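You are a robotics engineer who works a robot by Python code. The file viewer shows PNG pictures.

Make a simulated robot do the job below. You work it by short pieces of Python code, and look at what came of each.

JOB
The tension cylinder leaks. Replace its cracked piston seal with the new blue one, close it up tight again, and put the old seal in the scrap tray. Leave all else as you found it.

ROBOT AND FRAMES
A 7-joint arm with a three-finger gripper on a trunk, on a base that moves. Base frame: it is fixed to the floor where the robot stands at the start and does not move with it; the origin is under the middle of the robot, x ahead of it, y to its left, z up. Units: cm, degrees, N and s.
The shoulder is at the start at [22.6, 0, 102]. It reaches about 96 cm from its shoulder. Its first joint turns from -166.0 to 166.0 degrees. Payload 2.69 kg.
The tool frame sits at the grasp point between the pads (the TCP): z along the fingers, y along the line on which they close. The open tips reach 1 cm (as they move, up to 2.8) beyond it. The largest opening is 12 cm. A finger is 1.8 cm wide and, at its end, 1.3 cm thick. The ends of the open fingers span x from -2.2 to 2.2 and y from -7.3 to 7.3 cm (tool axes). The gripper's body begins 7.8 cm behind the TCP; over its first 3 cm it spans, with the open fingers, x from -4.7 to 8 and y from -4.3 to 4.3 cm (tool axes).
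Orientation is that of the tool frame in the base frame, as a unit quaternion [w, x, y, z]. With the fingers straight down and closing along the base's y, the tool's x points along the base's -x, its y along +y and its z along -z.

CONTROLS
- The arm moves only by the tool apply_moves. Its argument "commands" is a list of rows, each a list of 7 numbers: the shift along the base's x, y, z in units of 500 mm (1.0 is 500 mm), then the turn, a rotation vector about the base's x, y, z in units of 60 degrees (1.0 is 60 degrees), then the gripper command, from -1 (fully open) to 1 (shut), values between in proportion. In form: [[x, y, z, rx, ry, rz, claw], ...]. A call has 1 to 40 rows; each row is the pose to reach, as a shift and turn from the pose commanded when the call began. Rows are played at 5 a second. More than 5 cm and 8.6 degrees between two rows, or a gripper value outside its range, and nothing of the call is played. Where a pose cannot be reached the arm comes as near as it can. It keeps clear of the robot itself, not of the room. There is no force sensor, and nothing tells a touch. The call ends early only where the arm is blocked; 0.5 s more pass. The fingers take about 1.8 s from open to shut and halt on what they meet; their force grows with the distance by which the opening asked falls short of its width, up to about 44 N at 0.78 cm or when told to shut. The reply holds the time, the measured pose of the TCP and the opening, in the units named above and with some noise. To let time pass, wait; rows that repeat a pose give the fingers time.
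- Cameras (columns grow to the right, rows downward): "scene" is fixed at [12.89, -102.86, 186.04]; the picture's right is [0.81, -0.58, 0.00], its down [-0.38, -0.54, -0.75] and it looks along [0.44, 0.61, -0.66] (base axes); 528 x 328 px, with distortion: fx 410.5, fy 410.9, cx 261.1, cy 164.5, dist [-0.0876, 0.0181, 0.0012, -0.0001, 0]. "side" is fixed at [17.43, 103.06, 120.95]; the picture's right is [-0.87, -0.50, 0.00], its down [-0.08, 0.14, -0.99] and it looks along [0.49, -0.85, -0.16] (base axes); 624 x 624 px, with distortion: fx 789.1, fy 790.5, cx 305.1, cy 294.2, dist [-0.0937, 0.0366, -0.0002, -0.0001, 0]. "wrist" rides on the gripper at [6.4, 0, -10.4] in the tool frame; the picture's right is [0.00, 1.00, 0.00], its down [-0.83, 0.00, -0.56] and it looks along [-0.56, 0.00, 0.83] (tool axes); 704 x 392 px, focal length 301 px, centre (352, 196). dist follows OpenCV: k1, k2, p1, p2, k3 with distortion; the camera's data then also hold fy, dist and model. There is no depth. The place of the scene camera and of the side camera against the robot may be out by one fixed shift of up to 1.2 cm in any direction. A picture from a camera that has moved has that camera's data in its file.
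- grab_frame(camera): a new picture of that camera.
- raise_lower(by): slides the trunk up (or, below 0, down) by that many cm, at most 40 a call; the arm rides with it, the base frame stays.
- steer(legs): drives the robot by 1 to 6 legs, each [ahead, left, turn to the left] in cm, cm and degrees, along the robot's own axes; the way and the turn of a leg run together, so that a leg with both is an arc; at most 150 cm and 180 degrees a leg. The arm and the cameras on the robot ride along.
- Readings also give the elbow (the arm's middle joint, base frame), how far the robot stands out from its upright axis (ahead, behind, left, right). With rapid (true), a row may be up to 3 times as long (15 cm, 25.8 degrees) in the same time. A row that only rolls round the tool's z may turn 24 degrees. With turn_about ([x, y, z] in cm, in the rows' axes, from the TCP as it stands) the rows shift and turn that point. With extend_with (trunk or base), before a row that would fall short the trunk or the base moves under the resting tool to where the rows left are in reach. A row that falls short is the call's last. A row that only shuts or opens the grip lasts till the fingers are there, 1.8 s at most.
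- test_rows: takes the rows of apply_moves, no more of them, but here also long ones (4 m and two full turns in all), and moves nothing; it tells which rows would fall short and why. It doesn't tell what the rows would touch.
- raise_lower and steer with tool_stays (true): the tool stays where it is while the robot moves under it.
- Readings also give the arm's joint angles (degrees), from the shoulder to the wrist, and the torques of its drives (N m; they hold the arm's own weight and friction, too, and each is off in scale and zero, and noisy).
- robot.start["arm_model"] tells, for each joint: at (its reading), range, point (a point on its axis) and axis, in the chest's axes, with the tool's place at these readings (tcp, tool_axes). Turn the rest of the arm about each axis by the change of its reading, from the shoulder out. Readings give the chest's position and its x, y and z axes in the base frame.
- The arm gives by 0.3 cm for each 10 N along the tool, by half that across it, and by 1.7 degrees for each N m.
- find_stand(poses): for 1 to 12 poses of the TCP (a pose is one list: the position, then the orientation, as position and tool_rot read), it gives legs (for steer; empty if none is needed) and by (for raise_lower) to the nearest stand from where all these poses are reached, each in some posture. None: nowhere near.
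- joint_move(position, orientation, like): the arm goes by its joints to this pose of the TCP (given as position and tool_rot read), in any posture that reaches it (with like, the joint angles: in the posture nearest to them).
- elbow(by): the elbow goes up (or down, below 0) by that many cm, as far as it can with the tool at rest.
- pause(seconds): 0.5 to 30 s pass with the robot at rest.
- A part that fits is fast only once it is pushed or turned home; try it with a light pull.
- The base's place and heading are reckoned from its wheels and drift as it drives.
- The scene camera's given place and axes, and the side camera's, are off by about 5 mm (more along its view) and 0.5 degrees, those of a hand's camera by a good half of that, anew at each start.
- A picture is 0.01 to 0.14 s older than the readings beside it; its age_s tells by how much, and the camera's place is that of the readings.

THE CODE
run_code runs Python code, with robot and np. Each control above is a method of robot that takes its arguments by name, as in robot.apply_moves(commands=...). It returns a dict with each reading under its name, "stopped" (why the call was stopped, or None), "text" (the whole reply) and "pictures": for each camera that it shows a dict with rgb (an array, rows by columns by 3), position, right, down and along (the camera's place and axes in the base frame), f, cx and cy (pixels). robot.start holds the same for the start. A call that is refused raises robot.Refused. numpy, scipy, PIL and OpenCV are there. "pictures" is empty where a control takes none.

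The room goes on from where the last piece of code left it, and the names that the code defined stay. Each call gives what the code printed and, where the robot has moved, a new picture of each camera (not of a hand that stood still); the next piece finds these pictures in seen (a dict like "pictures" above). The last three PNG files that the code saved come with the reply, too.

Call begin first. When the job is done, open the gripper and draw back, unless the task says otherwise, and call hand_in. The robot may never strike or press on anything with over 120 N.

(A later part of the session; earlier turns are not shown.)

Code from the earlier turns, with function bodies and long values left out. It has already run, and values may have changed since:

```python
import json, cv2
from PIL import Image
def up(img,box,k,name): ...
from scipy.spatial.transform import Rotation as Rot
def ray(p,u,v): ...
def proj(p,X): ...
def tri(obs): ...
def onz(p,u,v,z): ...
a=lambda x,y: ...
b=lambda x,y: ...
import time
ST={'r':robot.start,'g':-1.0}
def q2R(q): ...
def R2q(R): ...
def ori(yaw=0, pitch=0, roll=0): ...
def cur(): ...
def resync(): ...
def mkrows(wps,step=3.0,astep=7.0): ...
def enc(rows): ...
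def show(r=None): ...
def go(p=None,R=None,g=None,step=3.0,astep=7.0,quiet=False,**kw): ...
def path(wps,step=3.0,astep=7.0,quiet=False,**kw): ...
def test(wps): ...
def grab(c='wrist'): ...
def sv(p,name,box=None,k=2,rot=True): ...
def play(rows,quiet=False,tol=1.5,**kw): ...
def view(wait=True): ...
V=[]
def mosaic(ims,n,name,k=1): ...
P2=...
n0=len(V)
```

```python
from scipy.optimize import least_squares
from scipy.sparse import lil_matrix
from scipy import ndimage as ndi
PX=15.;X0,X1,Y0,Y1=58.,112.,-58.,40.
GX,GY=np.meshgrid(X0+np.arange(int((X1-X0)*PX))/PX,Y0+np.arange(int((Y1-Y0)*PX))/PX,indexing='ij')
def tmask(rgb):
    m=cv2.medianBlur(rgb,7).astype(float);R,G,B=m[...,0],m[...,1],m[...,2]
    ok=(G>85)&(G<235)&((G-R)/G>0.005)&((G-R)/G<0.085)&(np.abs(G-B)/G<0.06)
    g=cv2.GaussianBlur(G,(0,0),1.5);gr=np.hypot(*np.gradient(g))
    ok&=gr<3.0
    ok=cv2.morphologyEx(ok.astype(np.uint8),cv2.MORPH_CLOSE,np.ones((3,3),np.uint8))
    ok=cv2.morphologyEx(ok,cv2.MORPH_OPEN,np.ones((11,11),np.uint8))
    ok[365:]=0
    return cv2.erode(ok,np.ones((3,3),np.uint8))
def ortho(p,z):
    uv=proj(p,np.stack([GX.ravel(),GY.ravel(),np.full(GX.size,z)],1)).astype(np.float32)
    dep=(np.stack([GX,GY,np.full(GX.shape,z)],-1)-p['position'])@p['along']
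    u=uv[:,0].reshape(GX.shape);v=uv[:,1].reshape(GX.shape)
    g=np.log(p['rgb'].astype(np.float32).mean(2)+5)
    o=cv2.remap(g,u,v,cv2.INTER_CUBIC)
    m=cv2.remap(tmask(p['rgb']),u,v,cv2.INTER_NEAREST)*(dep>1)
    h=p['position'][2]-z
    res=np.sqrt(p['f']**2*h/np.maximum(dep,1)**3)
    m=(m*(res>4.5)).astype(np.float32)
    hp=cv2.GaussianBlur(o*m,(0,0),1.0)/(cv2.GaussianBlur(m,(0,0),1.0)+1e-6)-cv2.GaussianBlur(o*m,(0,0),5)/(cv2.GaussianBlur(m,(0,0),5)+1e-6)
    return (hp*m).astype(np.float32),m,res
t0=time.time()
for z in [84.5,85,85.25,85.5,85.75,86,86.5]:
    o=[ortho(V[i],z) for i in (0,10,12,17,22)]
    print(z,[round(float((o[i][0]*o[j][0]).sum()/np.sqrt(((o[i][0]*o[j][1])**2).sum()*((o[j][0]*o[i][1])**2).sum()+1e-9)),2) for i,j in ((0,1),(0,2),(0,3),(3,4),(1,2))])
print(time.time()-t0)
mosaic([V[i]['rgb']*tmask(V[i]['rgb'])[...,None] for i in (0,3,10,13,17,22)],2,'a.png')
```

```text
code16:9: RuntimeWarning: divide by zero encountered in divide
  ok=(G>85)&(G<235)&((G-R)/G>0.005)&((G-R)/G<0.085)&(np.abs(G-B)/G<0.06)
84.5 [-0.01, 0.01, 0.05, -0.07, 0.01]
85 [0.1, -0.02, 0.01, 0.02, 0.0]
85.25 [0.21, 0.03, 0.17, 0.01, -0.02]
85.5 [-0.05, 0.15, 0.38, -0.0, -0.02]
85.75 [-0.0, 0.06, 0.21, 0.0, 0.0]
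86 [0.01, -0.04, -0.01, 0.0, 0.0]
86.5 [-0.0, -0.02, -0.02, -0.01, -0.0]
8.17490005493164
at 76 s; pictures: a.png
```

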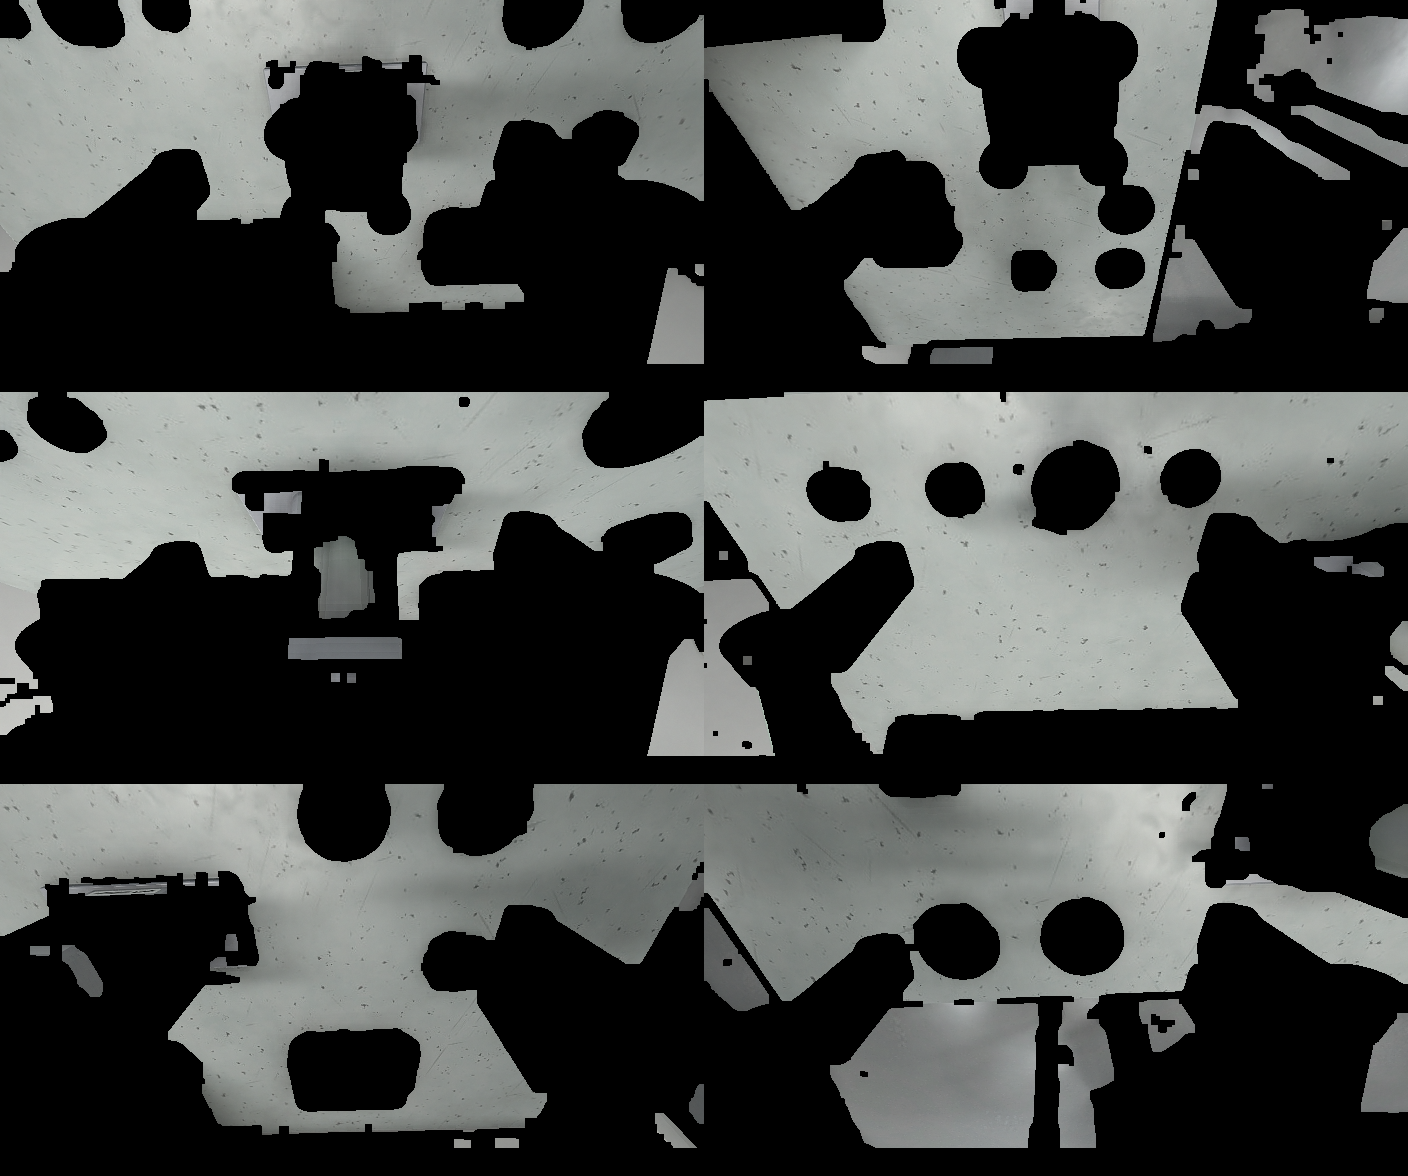

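```python
np.seterr(all='ignore')
def subpix(c,i,j):
    if i<1 or j<1 or i>=c.shape[0]-1 or j>=c.shape[1]-1: return None
    a=c[i-1:i+2,j-1:j+2].astype(float)
    g=np.array([a[2,1]-a[0,1],a[1,2]-a[1,0]])/2
    H=np.array([[a[2,1]-2*a[1,1]+a[0,1],(a[2,2]-a[2,0]-a[0,2]+a[0,0])/4],[0,a[1,2]-2*a[1,1]+a[1,0]]]);H[1,0]=H[0,1]
    if np.linalg.eigvalsh(H).max()>-0.01: return None
    d=-np.linalg.solve(H,g)
    return (i+d[0],j+d[1]) if np.abs(d).max()<1 else None
def tracks(VV,z,S=12,H=14,stepc=2.0,thr=0.6):
    O=[ortho(v,z) for v in VV];obs=[];pts=[]
    st=int(stepc*PX)
    for i in range(H+S+1,GX.shape[0]-H-S-1,st):
        for j in range(H+S+1,GX.shape[1]-H-S-1,st):
            if GX[i,j]<61.5: continue
            c=[k for k,o in enumerate(O) if o[1][i-H:i+H+1,j-H:j+H+1].mean()>0.97]
            if len(c)<2: continue
            k0=max(c,key=lambda k:O[k][2][i,j]);T=O[k0][0][i-H:i+H+1,j-H:j+H+1]
            ob=[(k0,i,j)]
            for k in c:
                if k==k0: continue
                cc=cv2.matchTemplate(O[k][0][i-H-S:i+H+S+1,j-H-S:j+H+S+1],T,cv2.TM_CCOEFF_NORMED)
                a,b_=np.unravel_index(cc.argmax(),cc.shape)
                if cc[a,b_]<thr: continue
                sp=subpix(cc,a,b_)
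                if sp: ob.append((k,i+sp[0]-S,j+sp[1]-S))
            if len(ob)<2: continue
            for k,a,b_ in ob:
                uv=proj(VV[k],[X0+a/PX,Y0+b_/PX,z])[0];obs.append((k,len(pts),*uv))
            pts.append((GX[i,j],GY[i,j]))
    return np.array(obs),np.array(pts)
an=np.arctan2(0.56,0.83)
CN=Rot.from_matrix(np.array([[0,1,0],[-np.cos(an),0,-np.sin(an)],[-np.sin(an),0,np.cos(an)]]).T)
def BA(VV,obs,pts,z,freef=False):
    n=len(VV);m=len(pts);vi=obs[:,0].astype(int);pi=obs[:,1].astype(int)
    tp=np.array([v['tcp'] for v in VV]);tR=Rot.concatenate([q2R(v['q']) for v in VV])
    def un(x):
        he=x[:6];zt=x[6];f=301.1+x[7];d=x[12:12+6*n].reshape(n,6);P=x[12+6*n:].reshape(m,2)
        R=Rot.from_rotvec(np.radians(d[:,3:]))*tR;T=tp+d[:,:3]
        return he,zt,f,d,P,R,T,T+R.apply(np.array([6.4,0,-10.4])+he[:3]),R*CN*Rot.from_rotvec(np.radians(he[3:]))
    def res(x):
        he,zt,f,d,P,R,T,cp,cR=un(x)
        X=np.c_[P,np.full(m,zt)][pi]-cp[vi];c=np.einsum('nji,nj->ni',cR.as_matrix()[vi],X)
        xy=c[:,:2]/c[:,2:];r2=(xy**2).sum(1,keepdims=True)
        e=(xy*(1+x[10]*r2)*f+[352+x[8],196+x[9]]-obs[:,2:])/0.25
        e=e/np.sqrt(np.sqrt(1+(e**2).sum(1,keepdims=True)/4))
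        return np.r_[e.ravel(),(d/[.08,.08,.08,.15,.15,.15]).ravel(),he/[.3,.3,.3,.5,.5,.5],x[7:12]/(np.array([3,3,3,.02,1]) if freef else 1e-5)]
    N=12+6*n+2*m;Sp=lil_matrix((2*len(obs)+6*n+11,N),dtype=int)
    for r in range(len(obs)):
        cols=list(range(12))+list(range(12+6*vi[r],18+6*vi[r]))+[12+6*n+2*pi[r],13+6*n+2*pi[r]]
        Sp[2*r,cols]=1;Sp[2*r+1,cols]=1
    for r in range(6*n): Sp[2*len(obs)+r,12+r]=1
    for r,c in enumerate([0,1,2,3,4,5,7,8,9,10,11]): Sp[2*len(obs)+6*n+r,c]=1
    x=np.r_[np.zeros(6),z,np.zeros(5+6*n),pts.ravel()]
    from scipy.optimize._numdiff import approx_derivative,group_columns
    import scipy.sparse as sps, scipy.sparse.linalg as spl
    Sp=Sp.tocsr();gr=group_columns(Sp)
    for it in range(12):
        r=res(x);J=approx_derivative(res,x,sparsity=(Sp,gr),method='2-point',abs_step=1e-6)
        A=(J.T@J+1e-6*sps.eye(N)).tocsc();dx=spl.spsolve(A,-J.T@r)
        for sc in (1,.5,.25,.1):
            if (res(x+sc*dx)**2).sum()<(r**2).sum(): x=x+sc*dx;break
    e=res(x)[:2*len(obs)].reshape(-1,2)*.25
    sd=[np.sqrt(spl.spsolve(A,np.eye(N)[k])[k]) for k in range(11)]
    print('med px',np.median(np.hypot(*e.T)),'he',x[:6].round(3).tolist(),'z',x[6],'intr',x[7:11].round(3).tolist(),'sd',np.round(sd,3).tolist())
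    return x,un(x)
def setcam(v,cp,cR,f=301.1,cx=352,cy=196):
    M=cR.as_matrix();v.setdefault('given',(v['position'],v['right'],v['down'],v['along']))
    v['position']=cp;v['right'],v['down'],v['along']=M[:,0],M[:,1],M[:,2];v['f']=f;v['cx']=cx;v['cy']=cy
t0=time.time()
obs,pts=tracks(V,85.4);print(len(obs),len(pts),np.bincount(obs[:,0].astype(int)))
x,U=BA(V,obs,pts,85.4)
print(U[3]);print(time.time()-t0)
```

```text
3837 675 [230 236 196 210 147 130  73 144 154  89 110 176 224 186 159 177 102 265 203 206 179 157  84]
med px 0.13734353149047815 he [-0.26, 0.159, 0.279, 0.354, 0.253, -0.248] z 85.18902180354726 intr [0.0, -0.0, -0.0, -0.0] sd [0.022, 0.022, 0.086, 0.032, 0.045, 0.05, 0.085, 0.0, 0.0, 0.0, 0.0]
[[ 0.02  0.1   0.02  0.07  0.08  0.01]
 [ 0.02 -0.03  0.06 -0.05 -0.04  0.12]
 [ 0.01 -0.02  0.04 -0.    0.01  0.04]
 [ 0.06  0.06  0.11 -0.01  0.09 -0.04]
 [ 0.08  0.04  0.08  0.09 -0.01 -0.06]
 [-0.05 -0.06 -0.06  0.2   0.   -0.1 ]
 [ 0.   -0.   -0.07 -0.03  0.06 -0.05]
 [ 0.    0.02 -0.07 -0.03 -0.04 -0.08]
 [ 0.04  0.05 -0.09  0.1  -0.04 -0.08]
 [-0.02 -0.06 -0.05 -0.05 -0.08  0.07]
 [ 0.06  0.01  0.06 -0.01 -0.06 -0.02]
 [-0.04  0.05 -0.   -0.    0.03  0.05]
 [-0.03  0.02 -0.05  0.02  0.05  0.1 ]
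 [-0.01 -0.06  0.01  0.01  0.14 -0.01]
 [ 0.02  0.07 -0.06  0.    0.14  0.09]
 [-0.03 -0.08 -0.02 -0.06  0.04  0.01]
 [-0.02 -0.02 -0.01 -0.06 -0.04  0.03]
 [-0.03 -0.04 -0.03  0.1  -0.03  0.03]
 [-0.01 -0.03 -0.11  0.01 -0.02  0.04]
 [ 0.05  0.05  0.09  0.03  0.09 -0.11]
 [ 0.01 -0.08  0.07 -0.02 -0.01 -0.02]
 [-0.06 -0.02 -0.05  0.16  0.04  0.04]
 [-0.05  0.03  0.14  0.14  0.09 -0.04]]
9.728706359863281
at 76 s; pictures: none, as the robot has not moved
```

```python
for k,v in enumerate(V): setcam(v,U[7][k],U[8][k])
obs,pts=tracks(V,U[1],S=4,stepc=1.6);print(len(obs),len(pts))
x2,U2=BA(V,obs,pts,U[1],freef=True)
x,U=BA(V,obs,pts,U[1])
for k,v in enumerate(V): setcam(v,U[7][k],U[8][k]);v['tp']=U[6][k];v['tR']=U[5][k]
ZT=U[1];HEp=np.array([6.4,0,-10.4])+U[0][:3];HER=CN*Rot.from_rotvec(np.radians(U[0][3:]))
print('true-cmd');print(np.array([np.r_[v['tp']-v['cp'],np.degrees((v['tR']*v['cR'].inv()).as_rotvec())] for v in V]))
def buildmap(VV):
    num=0;den=0
    for v in VV:
        o,m,res=ortho(v,ZT);w=cv2.erode(m,np.ones((5,5),np.uint8))*np.nan_to_num(res)**4;num=num+o*w;den=den+w
    return (num/(den+1e-6)).astype(np.float32),(den>0)&(GX>61)
MAP,MM=buildmap(V)
Image.fromarray(np.clip(160+MAP*500,0,255).astype(np.uint8)[::-1,::-1]).save('a.png')
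```

```text
6326 1058
med px 0.6498587837050376 he [-0.263, 0.172, 0.153, 0.187, -0.235, -0.31] z 85.15101880118586 intr [-0.263, -2.032, 1.429, -0.005] sd [0.027, 0.023, 0.09, 0.048, 0.045, 0.05, 0.086, 0.256, 0.07, 0.212, 0.0]
med px 0.693073646657587 he [-0.229, 0.275, 0.138, 0.405, -0.037, -0.284] z 85.19034311378314 intr [0.0, -0.0, -0.0, -0.0] sd [0.022, 0.022, 0.086, 0.033, 0.045, 0.05, 0.085, 0.0, 0.0, 0.0, 0.0]
true-cmd
[[-0.02 -0.11  0.23 -0.05  0.47  0.24]
 [-0.01 -0.05 -0.09  0.09  0.44  0.24]
 [-0.02 -0.17 -0.03  0.01  0.08  0.01]
 [ 0.01 -0.08  0.02 -0.02  0.02 -0.12]
 [-0.04 -0.09 -0.11 -0.    0.15  0.08]
 [ 0.02 -0.24  0.02  0.53  0.22 -0.15]
 [ 0.04 -0.23 -0.1   0.33  0.28  0.06]
 [ 0.01 -0.27 -0.07  0.38  0.3   0.22]
 [-0.09 -0.22  0.07 -0.49  0.23  0.05]
 [ 0.1  -0.11  0.03 -0.08  0.11 -0.  ]
 [-0.04 -0.26 -0.06  0.07  0.17  0.03]
 [-0.1  -0.1   0.08 -0.12 -0.14 -0.08]
 [-0.09 -0.19  0.04 -0.14 -0.   -0.05]
 [ 0.06  0.02 -0.1  -0.17 -0.03  0.07]
 [-0.23  0.01 -0.04 -0.24 -0.15  0.01]
 [-0.01 -0.    0.08  0.08 -0.06  0.1 ]
 [ 0.04 -0.05  0.16  0.08 -0.42 -0.09]
 [ 0.07 -0.11  0.23 -0.21  0.42 -0.19]
 [-0.23  0.06  0.37 -0.63  0.2  -0.36]
 [-0.15 -0.05  0.09 -0.49  0.48 -0.29]
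 [ 0.15 -0.13  0.11 -0.28  0.2  -0.02]
 [-0.02 -0.17  0.18 -0.2  -0.19 -0.58]
 [ 0.05 -0.11  0.08  0.11 -0.09 -0.17]]
at 76 s; pictures: a.png
```

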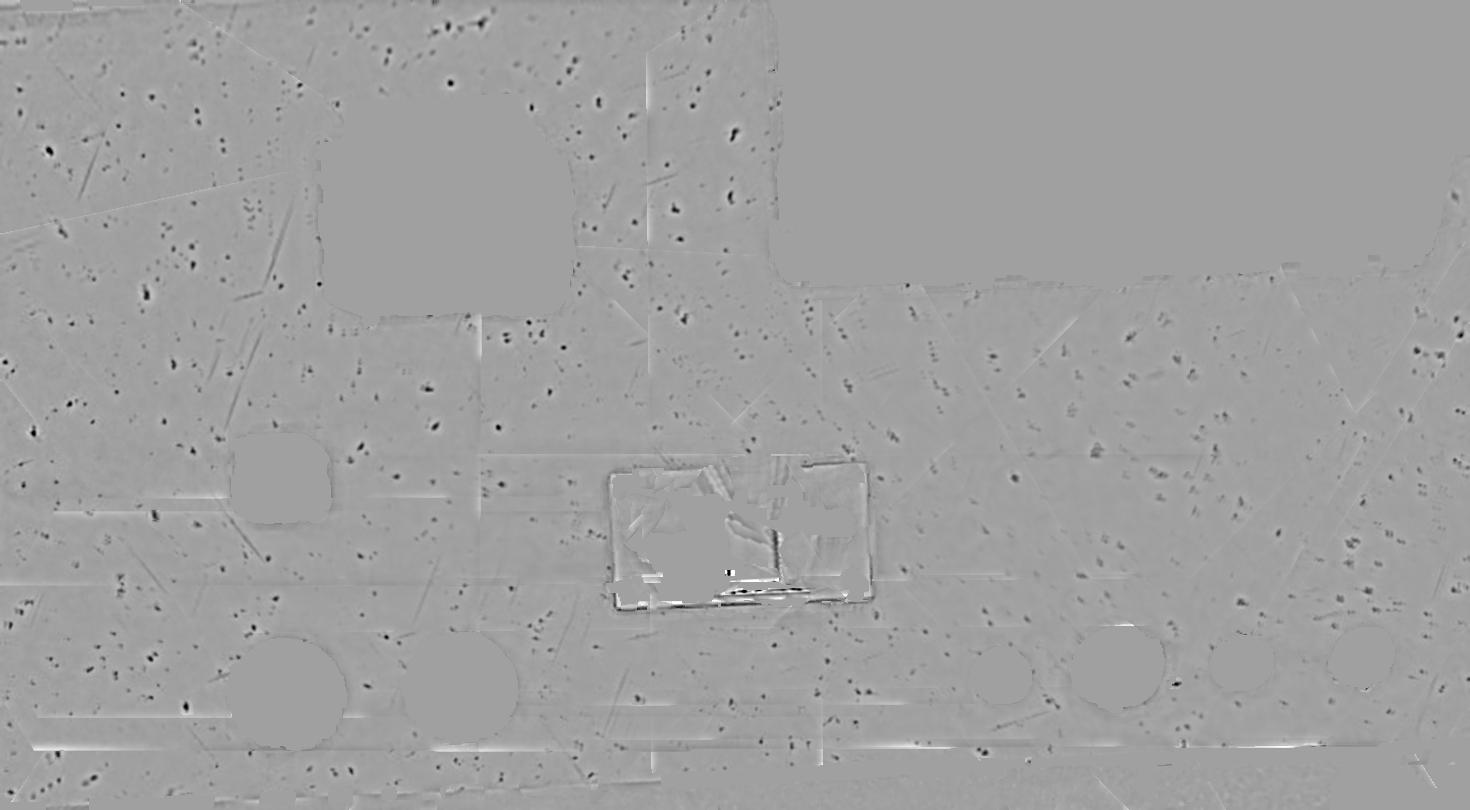

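```python
import scipy.sparse as sps, scipy.sparse.linalg as spl
from scipy.optimize._numdiff import approx_derivative,group_columns
EXC=~((GX>70.8)&(GX<81.8)&(GY>-19)&(GY<0))&(GX>61.8-0.035*GY)&(GX<109)
def ortho(p,z,mask=None):
    uv=proj(p,np.stack([GX.ravel(),GY.ravel(),np.full(GX.size,z)],1)).astype(np.float32)
    dep=(np.stack([GX,GY,np.full(GX.shape,z)],-1)-p['position'])@p['along']
    u=uv[:,0].reshape(GX.shape);v=uv[:,1].reshape(GX.shape)
    g=np.log(p['rgb'].astype(np.float32).mean(2)+5)
    o=cv2.remap(g,u,v,cv2.INTER_CUBIC,borderMode=cv2.BORDER_REPLICATE)
    tm=tmask(p['rgb']);tm[:2]=0;tm[:,:2]=0;tm[:,-2:]=0
    m=cv2.remap(tm,u,v,cv2.INTER_NEAREST)*(dep>1)*EXC
    h=p['position'][2]-z
    res=np.sqrt(p['f']**2*h/np.maximum(dep,1)**3)
    m=(m*(res>4.5)).astype(np.float32)
    hp=cv2.GaussianBlur(o*m,(0,0),1.0)/(cv2.GaussianBlur(m,(0,0),1.0)+1e-6)-cv2.GaussianBlur(o*m,(0,0),5)/(cv2.GaussianBlur(m,(0,0),5)+1e-6)
    return (hp*m).astype(np.float32),m,res
def BA(VV,obs,pts,z,freef=False,he0=np.zeros(6)):
    n=len(VV);m=len(pts);vi=obs[:,0].astype(int);pi=obs[:,1].astype(int)
    tp=np.array([v['tcp'] for v in VV]);tR=Rot.concatenate([q2R(v['q']) for v in VV])
    W=np.ones((len(obs),1))
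    def un(x):
        he=x[:6];zt=x[6];f=301.1+x[7];d=x[12:12+6*n].reshape(n,6);P=x[12+6*n:].reshape(m,2)
        R=Rot.from_rotvec(np.radians(d[:,3:]))*tR;T=tp+d[:,:3]
        return he,zt,f,d,P,R,T,T+R.apply(np.array([6.4,0,-10.4])+he[:3]),R*CN*Rot.from_rotvec(np.radians(he[3:]))
    def res(x):
        he,zt,f,d,P,R,T,cp,cR=un(x)
        X=np.c_[P,np.full(m,zt)][pi]-cp[vi];c=np.einsum('nji,nj->ni',cR.as_matrix()[vi],X)
        xy=c[:,:2]/c[:,2:];r2=(xy**2).sum(1,keepdims=True)
        e=(xy*(1+x[10]*r2)*f+[352+x[8],196+x[9]]-obs[:,2:])/0.25*W
        return np.r_[e.ravel(),(d/[.06,.06,.06,.1,.1,.1]).ravel(),he/[.3,.3,.3,.5,.5,.5],x[7:12]/(np.array([3,3,3,.02,1]) if freef else 1e-4)]
    N=12+6*n+2*m;Sp=lil_matrix((2*len(obs)+6*n+11,N),dtype=int)
    for r in range(len(obs)):
        cols=list(range(12))+list(range(12+6*vi[r],18+6*vi[r]))+[12+6*n+2*pi[r],13+6*n+2*pi[r]]
        Sp[2*r,cols]=1;Sp[2*r+1,cols]=1
    for r in range(6*n): Sp[2*len(obs)+r,12+r]=1
    for r,c in enumerate([0,1,2,3,4,5,7,8,9,10,11]): Sp[2*len(obs)+6*n+r,c]=1
    x=np.r_[he0,z,np.zeros(5+6*n),pts.ravel()]
    Sp=Sp.tocsr();gr=group_columns(Sp)
    for it in range(12):
        r=res(x);J=approx_derivative(res,x,sparsity=(Sp,gr),method='2-point',abs_step=1e-6)
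        A=(J.T@J+1e-6*sps.eye(N)).tocsc();x=x+spl.spsolve(A,-J.T@r)
        W[:]=1;e=res(x)[:2*len(obs)].reshape(-1,2);W[:]=1/np.sqrt(1+(e**2).sum(1,keepdims=True)/(1+30*0.4**it))
    sd=[np.sqrt(spl.spsolve(A,np.eye(N)[k])[k]) for k in range(11)]
    print('med px',np.median(np.hypot(*e.T))*.25,'he',x[:6].round(3).tolist(),'z',x[6],'intr',x[7:11].round(3).tolist(),'sd',np.round(sd,3).tolist())
    return x,un(x)
for rep in range(2):
    obs,pts=tracks(V,U[1],S=6 if rep==0 else 3,stepc=1.8,thr=.7);print(len(obs),len(pts))
    x,U=BA(V,obs,pts,U[1])
    for k,v in enumerate(V): setcam(v,U[7][k],U[8][k]);v['tp']=U[6][k];v['tR']=U[5][k]
x2,U2=BA(V,obs,pts,U[1],freef=True)
ZT=U[1];HEp=np.array([6.4,0,-10.4])+U[0][:3];HER=CN*Rot.from_rotvec(np.radians(U[0][3:]))
print('true-cmd');print(np.array([np.r_[v['tp']-v['cp'],np.degrees((v['tR']*v['cR'].inv()).as_rotvec())] for v in V]))
print(U[3].std(0))
```

```text
3712 689
med px 0.07710666987601834 he [-0.27, 0.161, 0.297, 0.376, 0.262, -0.244] z 85.16559714653411 intr [0.0, -0.0, -0.0, -0.0] sd [0.017, 0.017, 0.066, 0.022, 0.032, 0.036, 0.066, 0.0, 0.0, 0.0, 0.0]
4411 739
med px 0.07136340770872761 he [-0.266, 0.16, 0.3, 0.369, 0.264, -0.244] z 85.16410242820461 intr [0.0, -0.0, -0.0, -0.0] sd [0.017, 0.016, 0.066, 0.022, 0.032, 0.036, 0.065, 0.0, 0.0, 0.0, 0.0]
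med px 0.0628069133915315 he [-0.257, 0.123, 0.344, 0.419, 0.243, -0.255] z 85.1402000298696 intr [0.034, -0.45, -0.426, 0.0] sd [0.02, 0.017, 0.068, 0.033, 0.032, 0.036, 0.065, 0.173, 0.05, 0.144, 0.0]
true-cmd
[[-0.02 -0.09  0.09 -0.05  0.28  0.23]
 [-0.04 -0.03 -0.05 -0.06  0.28  0.23]
 [-0.05 -0.21  0.03 -0.04 -0.15 -0.04]
 [-0.02 -0.16  0.1   0.07 -0.34 -0.21]
 [-0.05 -0.15  0.04  0.13 -0.22  0.01]
 [-0.06 -0.14  0.04  0.36 -0.11 -0.14]
 [ 0.02 -0.17  0.06  0.36  0.1  -0.06]
 [-0.03 -0.16  0.06  0.21  0.22  0.07]
 [-0.08 -0.21  0.03 -0.51  0.14  0.01]
 [ 0.09 -0.09  0.02 -0.12  0.06 -0.09]
 [-0.01 -0.22 -0.06 -0.02  0.13 -0.02]
 [-0.06 -0.08  0.1  -0.21 -0.05 -0.22]
 [-0.   -0.16 -0.02 -0.11  0.13 -0.14]
 [ 0.09 -0.04 -0.02 -0.13  0.11 -0.13]
 [-0.16 -0.01 -0.09 -0.14  0.1  -0.16]
 [-0.09 -0.01  0.02 -0.05  0.03  0.01]
 [ 0.05 -0.09  0.09 -0.1  -0.29  0.08]
 [ 0.08 -0.18  0.12 -0.02  0.18 -0.08]
 [-0.1  -0.01  0.22 -0.22  0.21 -0.07]
 [-0.15 -0.05  0.06 -0.2   0.19 -0.11]
 [ 0.06 -0.09  0.23 -0.37  0.   -0.05]
 [-0.03 -0.15  0.07 -0.21 -0.19 -0.14]
 [ 0.05 -0.16  0.06  0.19 -0.16 -0.11]]
[0.04 0.05 0.07 0.05 0.06 0.06]
at 76 s; pictures: none, as the robot has not moved
```

```python
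o2=obs.copy();o2[:,2:]+=0.5
x,U=BA(V,o2,pts,U[1])
for k,v in enumerate(V): setcam(v,U[7][k],U[8][k],cx=351.5,cy=195.5);v['tp']=U[6][k];v['tR']=U[5][k]
ZT=U[1];HEp=np.array([6.4,0,-10.4])+U[0][:3];HER=CN*Rot.from_rotvec(np.radians(U[0][3:]))
MAP,MM=buildmap(V)
def settool(v,T,R):
    v['tp']=T;v['tR']=R;setcam(v,T+R.apply(HEp),R*HER,cx=351.5,cy=195.5)
def locate(v,verbose=False):
    T0=v['tcp'];R0=q2R(v['q']);settool(v,T0,R0);d=np.zeros(6);H=14
    for S in (8,3):
        o,m,res=ortho(v,ZT);ob=[];st=24
        mm=cv2.blur(m*MM,(2*H+1,2*H+1))
        for i in range(H+S+1,GX.shape[0]-H-S-1,st):
            for j in range(H+S+1,GX.shape[1]-H-S-1,st):
                if mm[i,j]<0.96: continue
                cc=cv2.matchTemplate(o[i-H-S:i+H+S+1,j-H-S:j+H+S+1],MAP[i-H:i+H+1,j-H:j+H+1],cv2.TM_CCOEFF_NORMED)
                a,b_=np.unravel_index(cc.argmax(),cc.shape)
                if cc[a,b_]<0.7: continue
                sp=subpix(cc,a,b_)
                if sp: ob.append((GX[i,j],GY[i,j],ZT,*proj(v,[X0+(i+sp[0]-S)/PX,Y0+(j+sp[1]-S)/PX,ZT])[0]))
        ob=np.array(ob)
        if len(ob)<6: print('locate: too few',len(ob));v['n']=len(ob);return v
        def f(d):
            settool(v,T0+d[:3],Rot.from_rotvec(np.radians(d[3:]))*R0)
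            return np.r_[((proj(v,ob[:,:3])-ob[:,3:])/0.2).ravel(),d/[.1,.1,.1,.15,.15,.15]]
        d=least_squares(f,d,loss='soft_l1',x_scale=.1).x
        sol=least_squares(f,d,loss='cauchy',x_scale=.1);d=sol.x;e=f(d)
    v['n']=len(ob);v['e']=np.median(np.abs(e[:-6]))*.2
    v['sd']=np.sqrt(np.diag(np.linalg.inv(sol.jac.T@sol.jac)))
    if verbose: print('loc n',len(ob),'e %.2f'%v['e'],'d',d,'sd',v['sd'].round(3).tolist())
    return v
t0=time.time()
for k in (1,3,6,10,13):
    w=locate(dict(V[k]),True);print((w['tp']-V[k]['tp']).round(3).tolist())
print(time.time()-t0,HEp,ZT)
```

```text
med px 0.0622859002634359 he [-0.259, 0.119, 0.353, 0.429, 0.241, -0.257] z 85.13680022052014 intr [-0.0, 0.0, 0.0, 0.0] sd [0.017, 0.016, 0.066, 0.022, 0.032, 0.036, 0.065, 0.0, 0.0, 0.0, 0.0]
loc n 384 e 0.04 d [ 0.01 -0.03  0.04 -0.07 -0.08  0.13] sd [0.006, 0.005, 0.003, 0.007, 0.013, 0.003]
[0.001, -0.001, -0.001]
loc n 308 e 0.04 d [ 0.05  0.08  0.09 -0.05  0.03 -0.07] sd [0.008, 0.006, 0.006, 0.013, 0.016, 0.007]
[0.0, 0.005, 0.005]
loc n 138 e 0.04 d [ 0.    0.01 -0.06 -0.04  0.02 -0.07] sd [0.016, 0.01, 0.007, 0.021, 0.034, 0.009]
[-0.008, 0.002, -0.001]
loc n 223 e 0.06 d [ 0.05  0.01  0.05 -0.02 -0.05 -0.03] sd [0.004, 0.004, 0.004, 0.007, 0.017, 0.007]
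[-0.0, -0.003, -0.001]
loc n 286 e 0.03 d [-0.01 -0.05  0.03  0.    0.13 -0.02] sd [0.003, 0.003, 0.003, 0.009, 0.011, 0.006]
[0.001, -0.005, 0.001]
3.293649435043335 [  6.14   0.12 -10.05] 85.13680022052014
at 76 s; pictures: none, as the robot has not moved
```

```python
def circ(c,r,n=72,R=None):
    a=np.linspace(0,2*np.pi,n,endpoint=False);P=np.stack([r*np.cos(a),r*np.sin(a),0*a],1)
    return np.array(c)+(P if R is None else R.apply(P))
def edges(v,P,Nn,w=4,chan=None,sign=0,minc=6):
    # P 3D pts, Nn 3D pts slightly outward; returns idx, uv of strongest edge, 2D normal
    uv=proj(v,P);n=proj(v,Nn)-uv
    t=np.roll(uv,-1,0)-np.roll(uv,1,0);nn=np.stack([t[:,1],-t[:,0]],1);nn/=np.linalg.norm(nn,axis=1,keepdims=True)+1e-9
    nn*=np.sign((nn*n).sum(1))[:,None]
    im=v['rgb'].astype(np.float32)
    if chan is not None: im=(im@np.array(chan,np.float32))[...,None]
    ts=np.arange(-w,w+.01,.25);Q=uv[:,None]+ts[None,:,None]*nn[:,None]
    pr=cv2.remap(im,Q[...,0].astype(np.float32),Q[...,1].astype(np.float32),cv2.INTER_CUBIC,borderMode=cv2.BORDER_REPLICATE).reshape(len(P),len(ts),-1)
    g=ndi.gaussian_filter1d(pr,2.0,axis=1,order=1)*4
    gm=np.linalg.norm(g,axis=2)/np.sqrt(g.shape[2]) if sign==0 else sign*g.mean(2)
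    k=gm.argmax(1);ok=(k>1)&(k<len(ts)-2)&(gm.max(1)>minc)&(uv[:,0]>3)&(uv[:,0]<im.shape[1]-4)&(uv[:,1]>3)&(uv[:,1]<im.shape[0]-4)
    k=np.clip(k,1,len(ts)-2);i=np.arange(len(P));a,b_,c=gm[i,k-1],gm[i,k],gm[i,k+1]
    off=ts[k]+.25*np.clip((a-c)/(2*(a-2*b_+c)-1e-9),-1,1)
    return ok,uv+off[:,None]*nn,nn
def fitcirc(views,c,r,fix='',w=(5,3,2),chan=None,sign=0,side=None,minc=6,n=72,quiet=False,sel=None):
    # side='far': only the half away from the camera (silhouette of a top rim); 'near': the other
    x=np.r_[c,r].astype(float);free=[i for i,k in enumerate('xyzr') if k not in fix]
    for ww in w:
        E=[]
        for v in views:
            P=circ(x[:3],x[3],n);ok,uv,nn=edges(v,P,circ(x[:3],x[3]+.05,n),ww,chan,sign,minc)
            dv=(v['position']-x[:3])[:2];cs=((P-x[:3])[:,:2]@dv)/x[3]
            if side=='far': ok&=cs<x[3]
            if side=='near': ok&=cs>x[3]
            if sel is not None: ok&=sel(v,P)
            E.append((v,ok,uv,nn))
        def f(y):
            z=x.copy();z[free]=y
            return np.concatenate([((proj(v,circ(z[:3],z[3],n))-uv)*nn).sum(1)[ok] for v,ok,uv,nn in E])
        so=least_squares(f,x[free],loss='cauchy',f_scale=0.4);x[free]=so.x
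    if not quiet: print(np.round(x,3).tolist(),'n',len(so.fun),'med',round(float(np.median(np.abs(so.fun))),2))
    return x
def overlay(v,curves,name,box=None,k=4,rot=False):
    im=v['rgb'];box=box or (0,0,im.shape[1],im.shape[0])
    im=np.array(Image.fromarray(im[box[1]:box[3],box[0]:box[2]]).resize(((box[2]-box[0])*k,(box[3]-box[1])*k),Image.BICUBIC))
    for P in curves:
        for u,w_ in proj(v,P):
            cv2.circle(im,(int(round((u-box[0]+.5)*k-.5)),int(round((w_-box[1]+.5)*k-.5))),1,(255,0,255),-1)
    if rot: im=im[::-1,::-1]
    if name: Image.fromarray(im).save(name)
    return im
print(tri([(V[1],279,69),(V[5],1112-704,947-784)]),tri([(V[1],341,140),(V[5],1059-704,916-784)]))
NUT={}
for nm,uv in dict(A=(279,69),B=(400,64),C=(295,172),D=(393,169)).items():
    c=onz(V[1],*uv,101.5);NUT[nm]=fitcirc(V[:8],c,1.2,side='far',sign=1)
ROD=np.mean([NUT[k][:3] for k in NUT],0);print(ROD)
WIP=fitcirc(V[:8],ROD,1.45,chan=[.5,.5,-1],sign=-1,side='far')
RT=fitcirc(V[:8],ROD+[0,0,2.1],.55)
cur_=[circ(n[:3],n[3],36) for n in list(NUT.values())+[WIP,RT]]
overlay(V[1],cur_,'a.png',(240,10,450,200),5);overlay(V[9],cur_,'b.png',(260,170,440,300),6,True)
```

```text
(array([ 73.13, -12.86, 101.2 ]), [0.05, 0.05]) (array([ 76.16,  -9.43, 103.62]), [0.01, 0.01])
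[73.122, -12.799, 101.673, 1.262] n 335 med 0.17
[72.827, -6.41, 101.664, 1.262] n 321 med 0.15
[79.512, -12.506, 101.67, 1.26] n 337 med 0.16
[79.216, -6.112, 101.667, 1.26] n 336 med 0.16
[ 76.17  -9.46 101.67]
[76.168, -9.459, 101.766, 1.578] n 253 med 0.11
[76.141, -9.459, 103.906, 0.612] n 576 med 0.54
at 76 s; pictures: a.png, b.png
```

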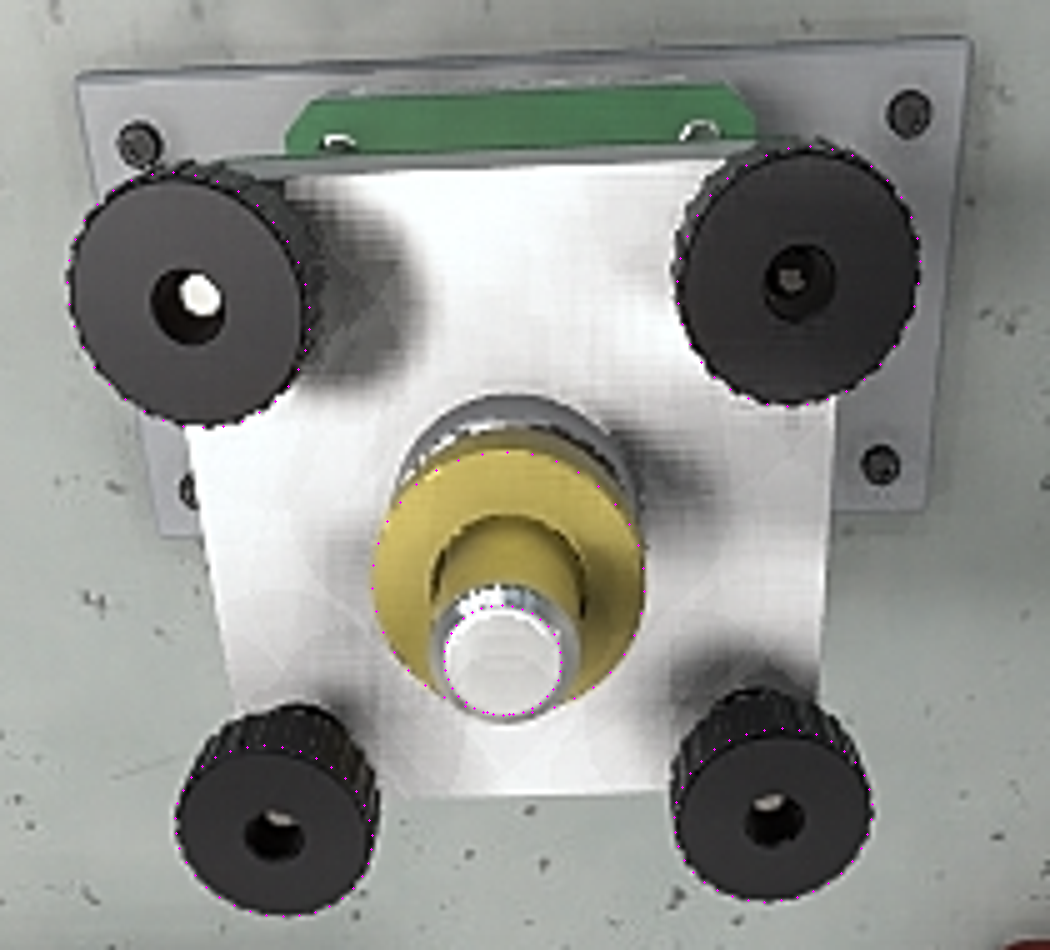

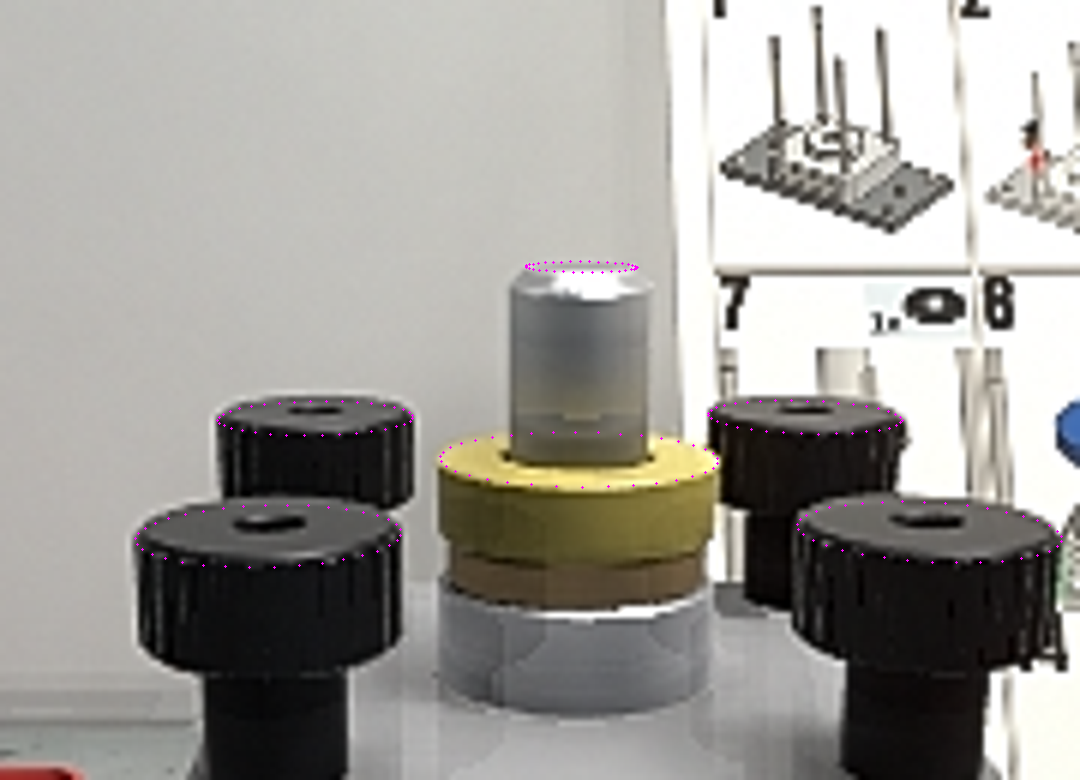

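```python
CY=np.array([76.169,-9.457,0]);CA=2.64;RC=Rot.from_euler('z',CA,degrees=True)
def L(x,y,z): return CY+RC.apply([x,y,z])
def toL(P): return RC.inv().apply(np.array(P)-CY)
def onx(v,u,w,xl):
    o,d=ray(v,u,w);o=toL(o);d=RC.inv().apply(d);return o+d*(xl-o[0])/d[0]
f10=lambda X,Y:(V[10],504-X/4-.5,392-Y/4-.5)
f9=lambda X,Y:(V[9],504-X/4-.5,392-Y/4-.5)
for n,p9,p10 in [('capTL',(413,908),(418,486)),('capTR',(895,903),(879,482)),('capBL',(415,1020),(421,600)),('gasBL',(415,1042),(421,622)),('lowgasT',(432,1472),(445,1052)),('lowgasB',(433,1490),(446,1068)),('tubeB',(645,1410),(632,1008)),('boss bot',(640,843),(633,461)),('bushB',(641,777),(634,388)),('wipB',(641,745),(635,358)),('wipT',(641,697),(635,303)),('nutbot',(440,898),(445,482)),('headbot',(436,818),(441,388))]:
    X,e=tri([f9(*p9),f10(*p10)]);print(n,toL(X),e)
for n,p,xl in [('captop',(640,484),-4),('capbot',(640,598),-4),('gasbot',(640,620),-4),('lowgasT',(640,1047),-4),('boss top',(634,388),-1.5),('wipB',(635,358),-1.6),('wipT',(635,303),-1.6),('headbot',(441,388),-4.5),('nuttop',(441,302),-4.5),('nutbot',(445,482),-3.9),('rodtop',(635,166),-.55),('tubeB',(632,1008),-2.8)]: print(n,onx(*f10(*p),xl))
print('tube w',onx(*f10(485,650),0),onx(*f10(779,650),0));print('tie',onx(*f10(437,650),-3.2),onx(*f10(470,650),-3.2));print('shank',onx(*f10(398,430),-3.2),onx(*f10(489,430),-3.2));print('rod',onx(*f10(590,230),0),onx(*f10(682,230),0))
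VR=[V[i] for i in (11,12,13,14,15,16)]
SEAL=fitcirc([V[i] for i in (11,12,13,15,16)],onz(V[13],368,96,86.8),2.3,chan=[-1,0,1],sign=-1,side='far')
SH=fitcirc([V[i] for i in (11,12,13,15,16)],SEAL[:3],.85,chan=[-1,0,1],sign=1,side='near')
PEG={}
for nm,uv in dict(p1=(489,88),p2=(248,99),p3=(131,103)).items():
    c=onz(V[13],*uv,86);PEG[nm]=fitcirc([V[i] for i in (11,12,13,14)],c,1.4,sign=1,side='far')
VL=[V[i] for i in (17,18,21,22)]
for nm,uv in dict(d1=(247,74),d2=(421,66)).items():
    c=onz(V[18],*uv,86);PEG[nm]=fitcirc(VL,c,3.1,sign=1,side='far')
overlay(V[13],[circ(n[:3],n[3],36) for n in list(PEG.values())[:3]+[SEAL,SH]],'a.png',(200,40,540,150),5)
overlay(V[22],[circ(n[:3],n[3],36) for n in list(PEG.values())[3:]],'b.png',(200,100,440,210),6)
overlay(V[19],[],'c.png',(300,60,420,170),8)
```

```text
capTL [-3.96  3.55 99.13] [0.01, 0.01]
capTR [-4.11 -3.49 99.19] [0.05, 0.05]
capBL [-4.    3.59 97.36] [0.01, 0.01]
gasBL [-4.02  3.61 97.01] [0.01, 0.01]
lowgasT [-3.86  3.64 88.83] [0.01, 0.01]
lowgasB [-3.95  3.63 88.53] [0.01, 0.01]
tubeB [-3.    0.05 89.15] [0.06, 0.06]
boss bot [-1.44  0.1  99.21] [0.0, 0.0]
bushB [ -1.75   0.12 100.43] [0.0, 0.0]
wipB [ -1.51   0.1  100.9 ] [0.01, 0.01]
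wipT [ -1.83   0.13 101.75] [0.01, 0.01]
nutbot [-3.62  3.18 99.14] [0.01, 0.01]
headbot [ -4.22   3.13 100.58] [0.01, 0.01]
captop [-4.    0.15 99.16]
capbot [-4.    0.13 97.37]
gasbot [-4.    0.12 97.02]
lowgasT [-4.    0.02 88.94]
boss top [ -1.5    0.1  100.42]
wipB [ -1.6   0.1 100.9]
wipT [ -1.6    0.11 101.75]
headbot [ -4.5    3.09 100.59]
nuttop [ -4.5    3.03 101.75]
nutbot [-3.9   3.15 99.18]
rodtop [ -0.55   0.07 103.87]
tubeB [-2.8   0.1  89.03]
tube w [ 0.    2.87 95.45] [ 0.   -2.91 95.41]
tie [-3.2   3.47 96.33] [-3.2   2.92 96.32]
shank [-3.2   3.91 99.89] [-3.2   2.49 99.89]
rod [  0.     0.8  102.93] [  0.    -0.8  102.94]
[67.346, -34.861, 86.678, 2.408] n 206 med 0.05
[67.343, -34.866, 86.708, 0.847] n 168 med 0.07
[66.978, -26.878, 85.884, 1.388] n 157 med 0.07
[67.719, -42.842, 85.882, 1.387] n 154 med 0.06
[68.09, -50.822, 85.886, 1.385] n 141 med 0.07
[66.303, 9.092, 85.874, 3.09] n 166 med 0.09
[65.768, 20.57, 85.885, 3.083] n 158 med 0.07
at 76 s; pictures: a.png, b.png, c.png
```

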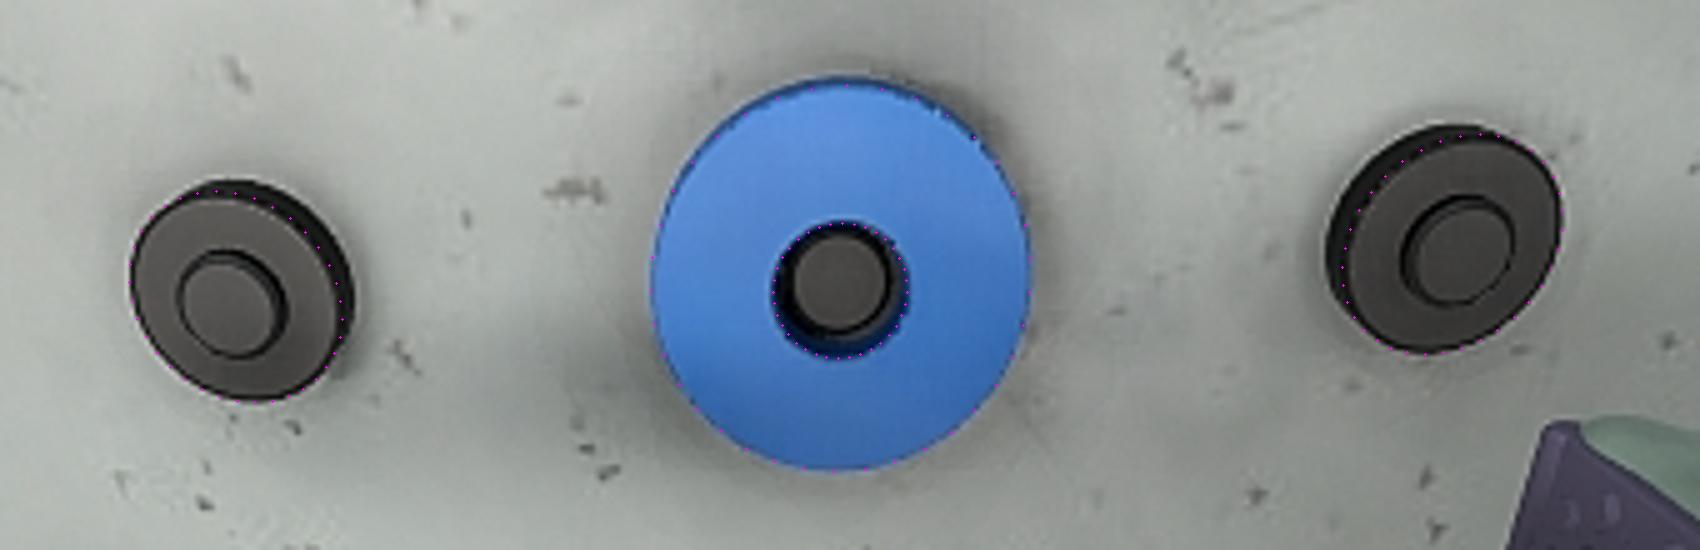

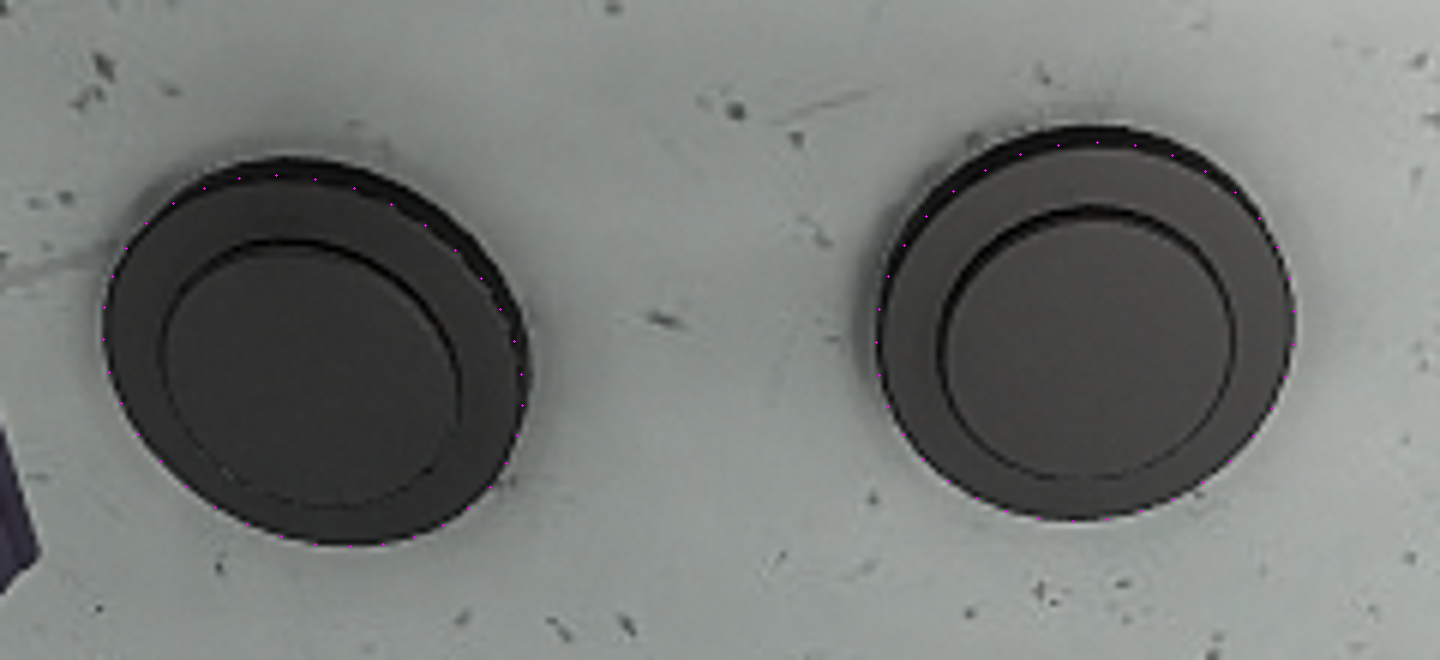

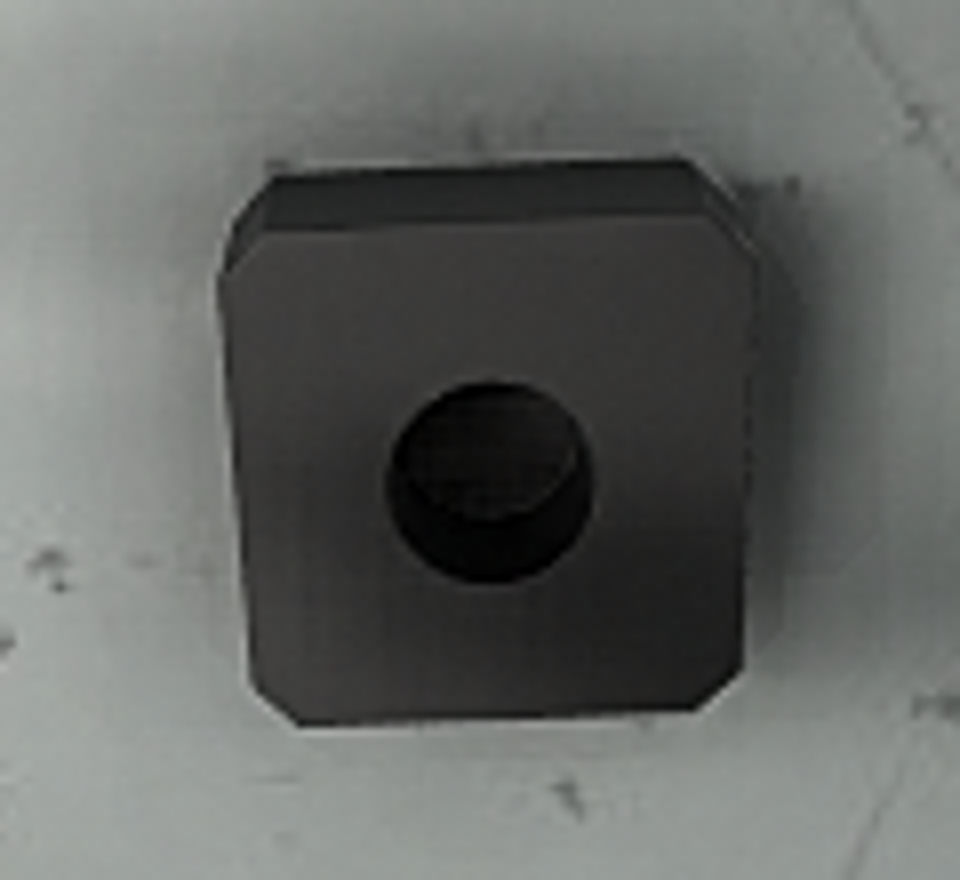

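```python
def G(op): return float(np.clip(1-op/6,-1,1))
go((72,12,104),ori(115,0))
FV=[]
for op in (12,8,6,4.8,3.6,2.6,0):
    go(g=G(op),quiet=True);v=view();v['side']=grab('side');FV.append(v);print(op,v['open'],ST['r']['t'])
mosaic([v['rgb'] for v in FV[1:]],2,'a.png')
u,w_=proj(FV[0]['side'],FV[0]['tcp'])[0].astype(int)
mosaic([v['side']['rgb'][w_-130:w_+50,u-80:u+80] for v in FV],4,'b.png',2.5)
```

```text
t 78.4 p [ 72.02  11.96 104.07] err [ 0.02 -0.04  0.07] ypr [115.     0.23  -0.28] open 11.98 J [-61.8, 109.8, 73.4, 89.2, 69.8, 105.6, 31.9] T [0.75, 12.51, -7.29, -3.67, 0.0, 0.14, 0.08] elb [41.73, 28.01, 116.65] stop None
12 11.98 79.1
8 7.99 80.6
6 5.99 81.9
4.8 4.77 83.1
3.6 3.59 84.2
2.6 2.58 85.2
0 0.0 86.5
at 87 s; pictures: scene, wrist, side, a.png, b.png
```

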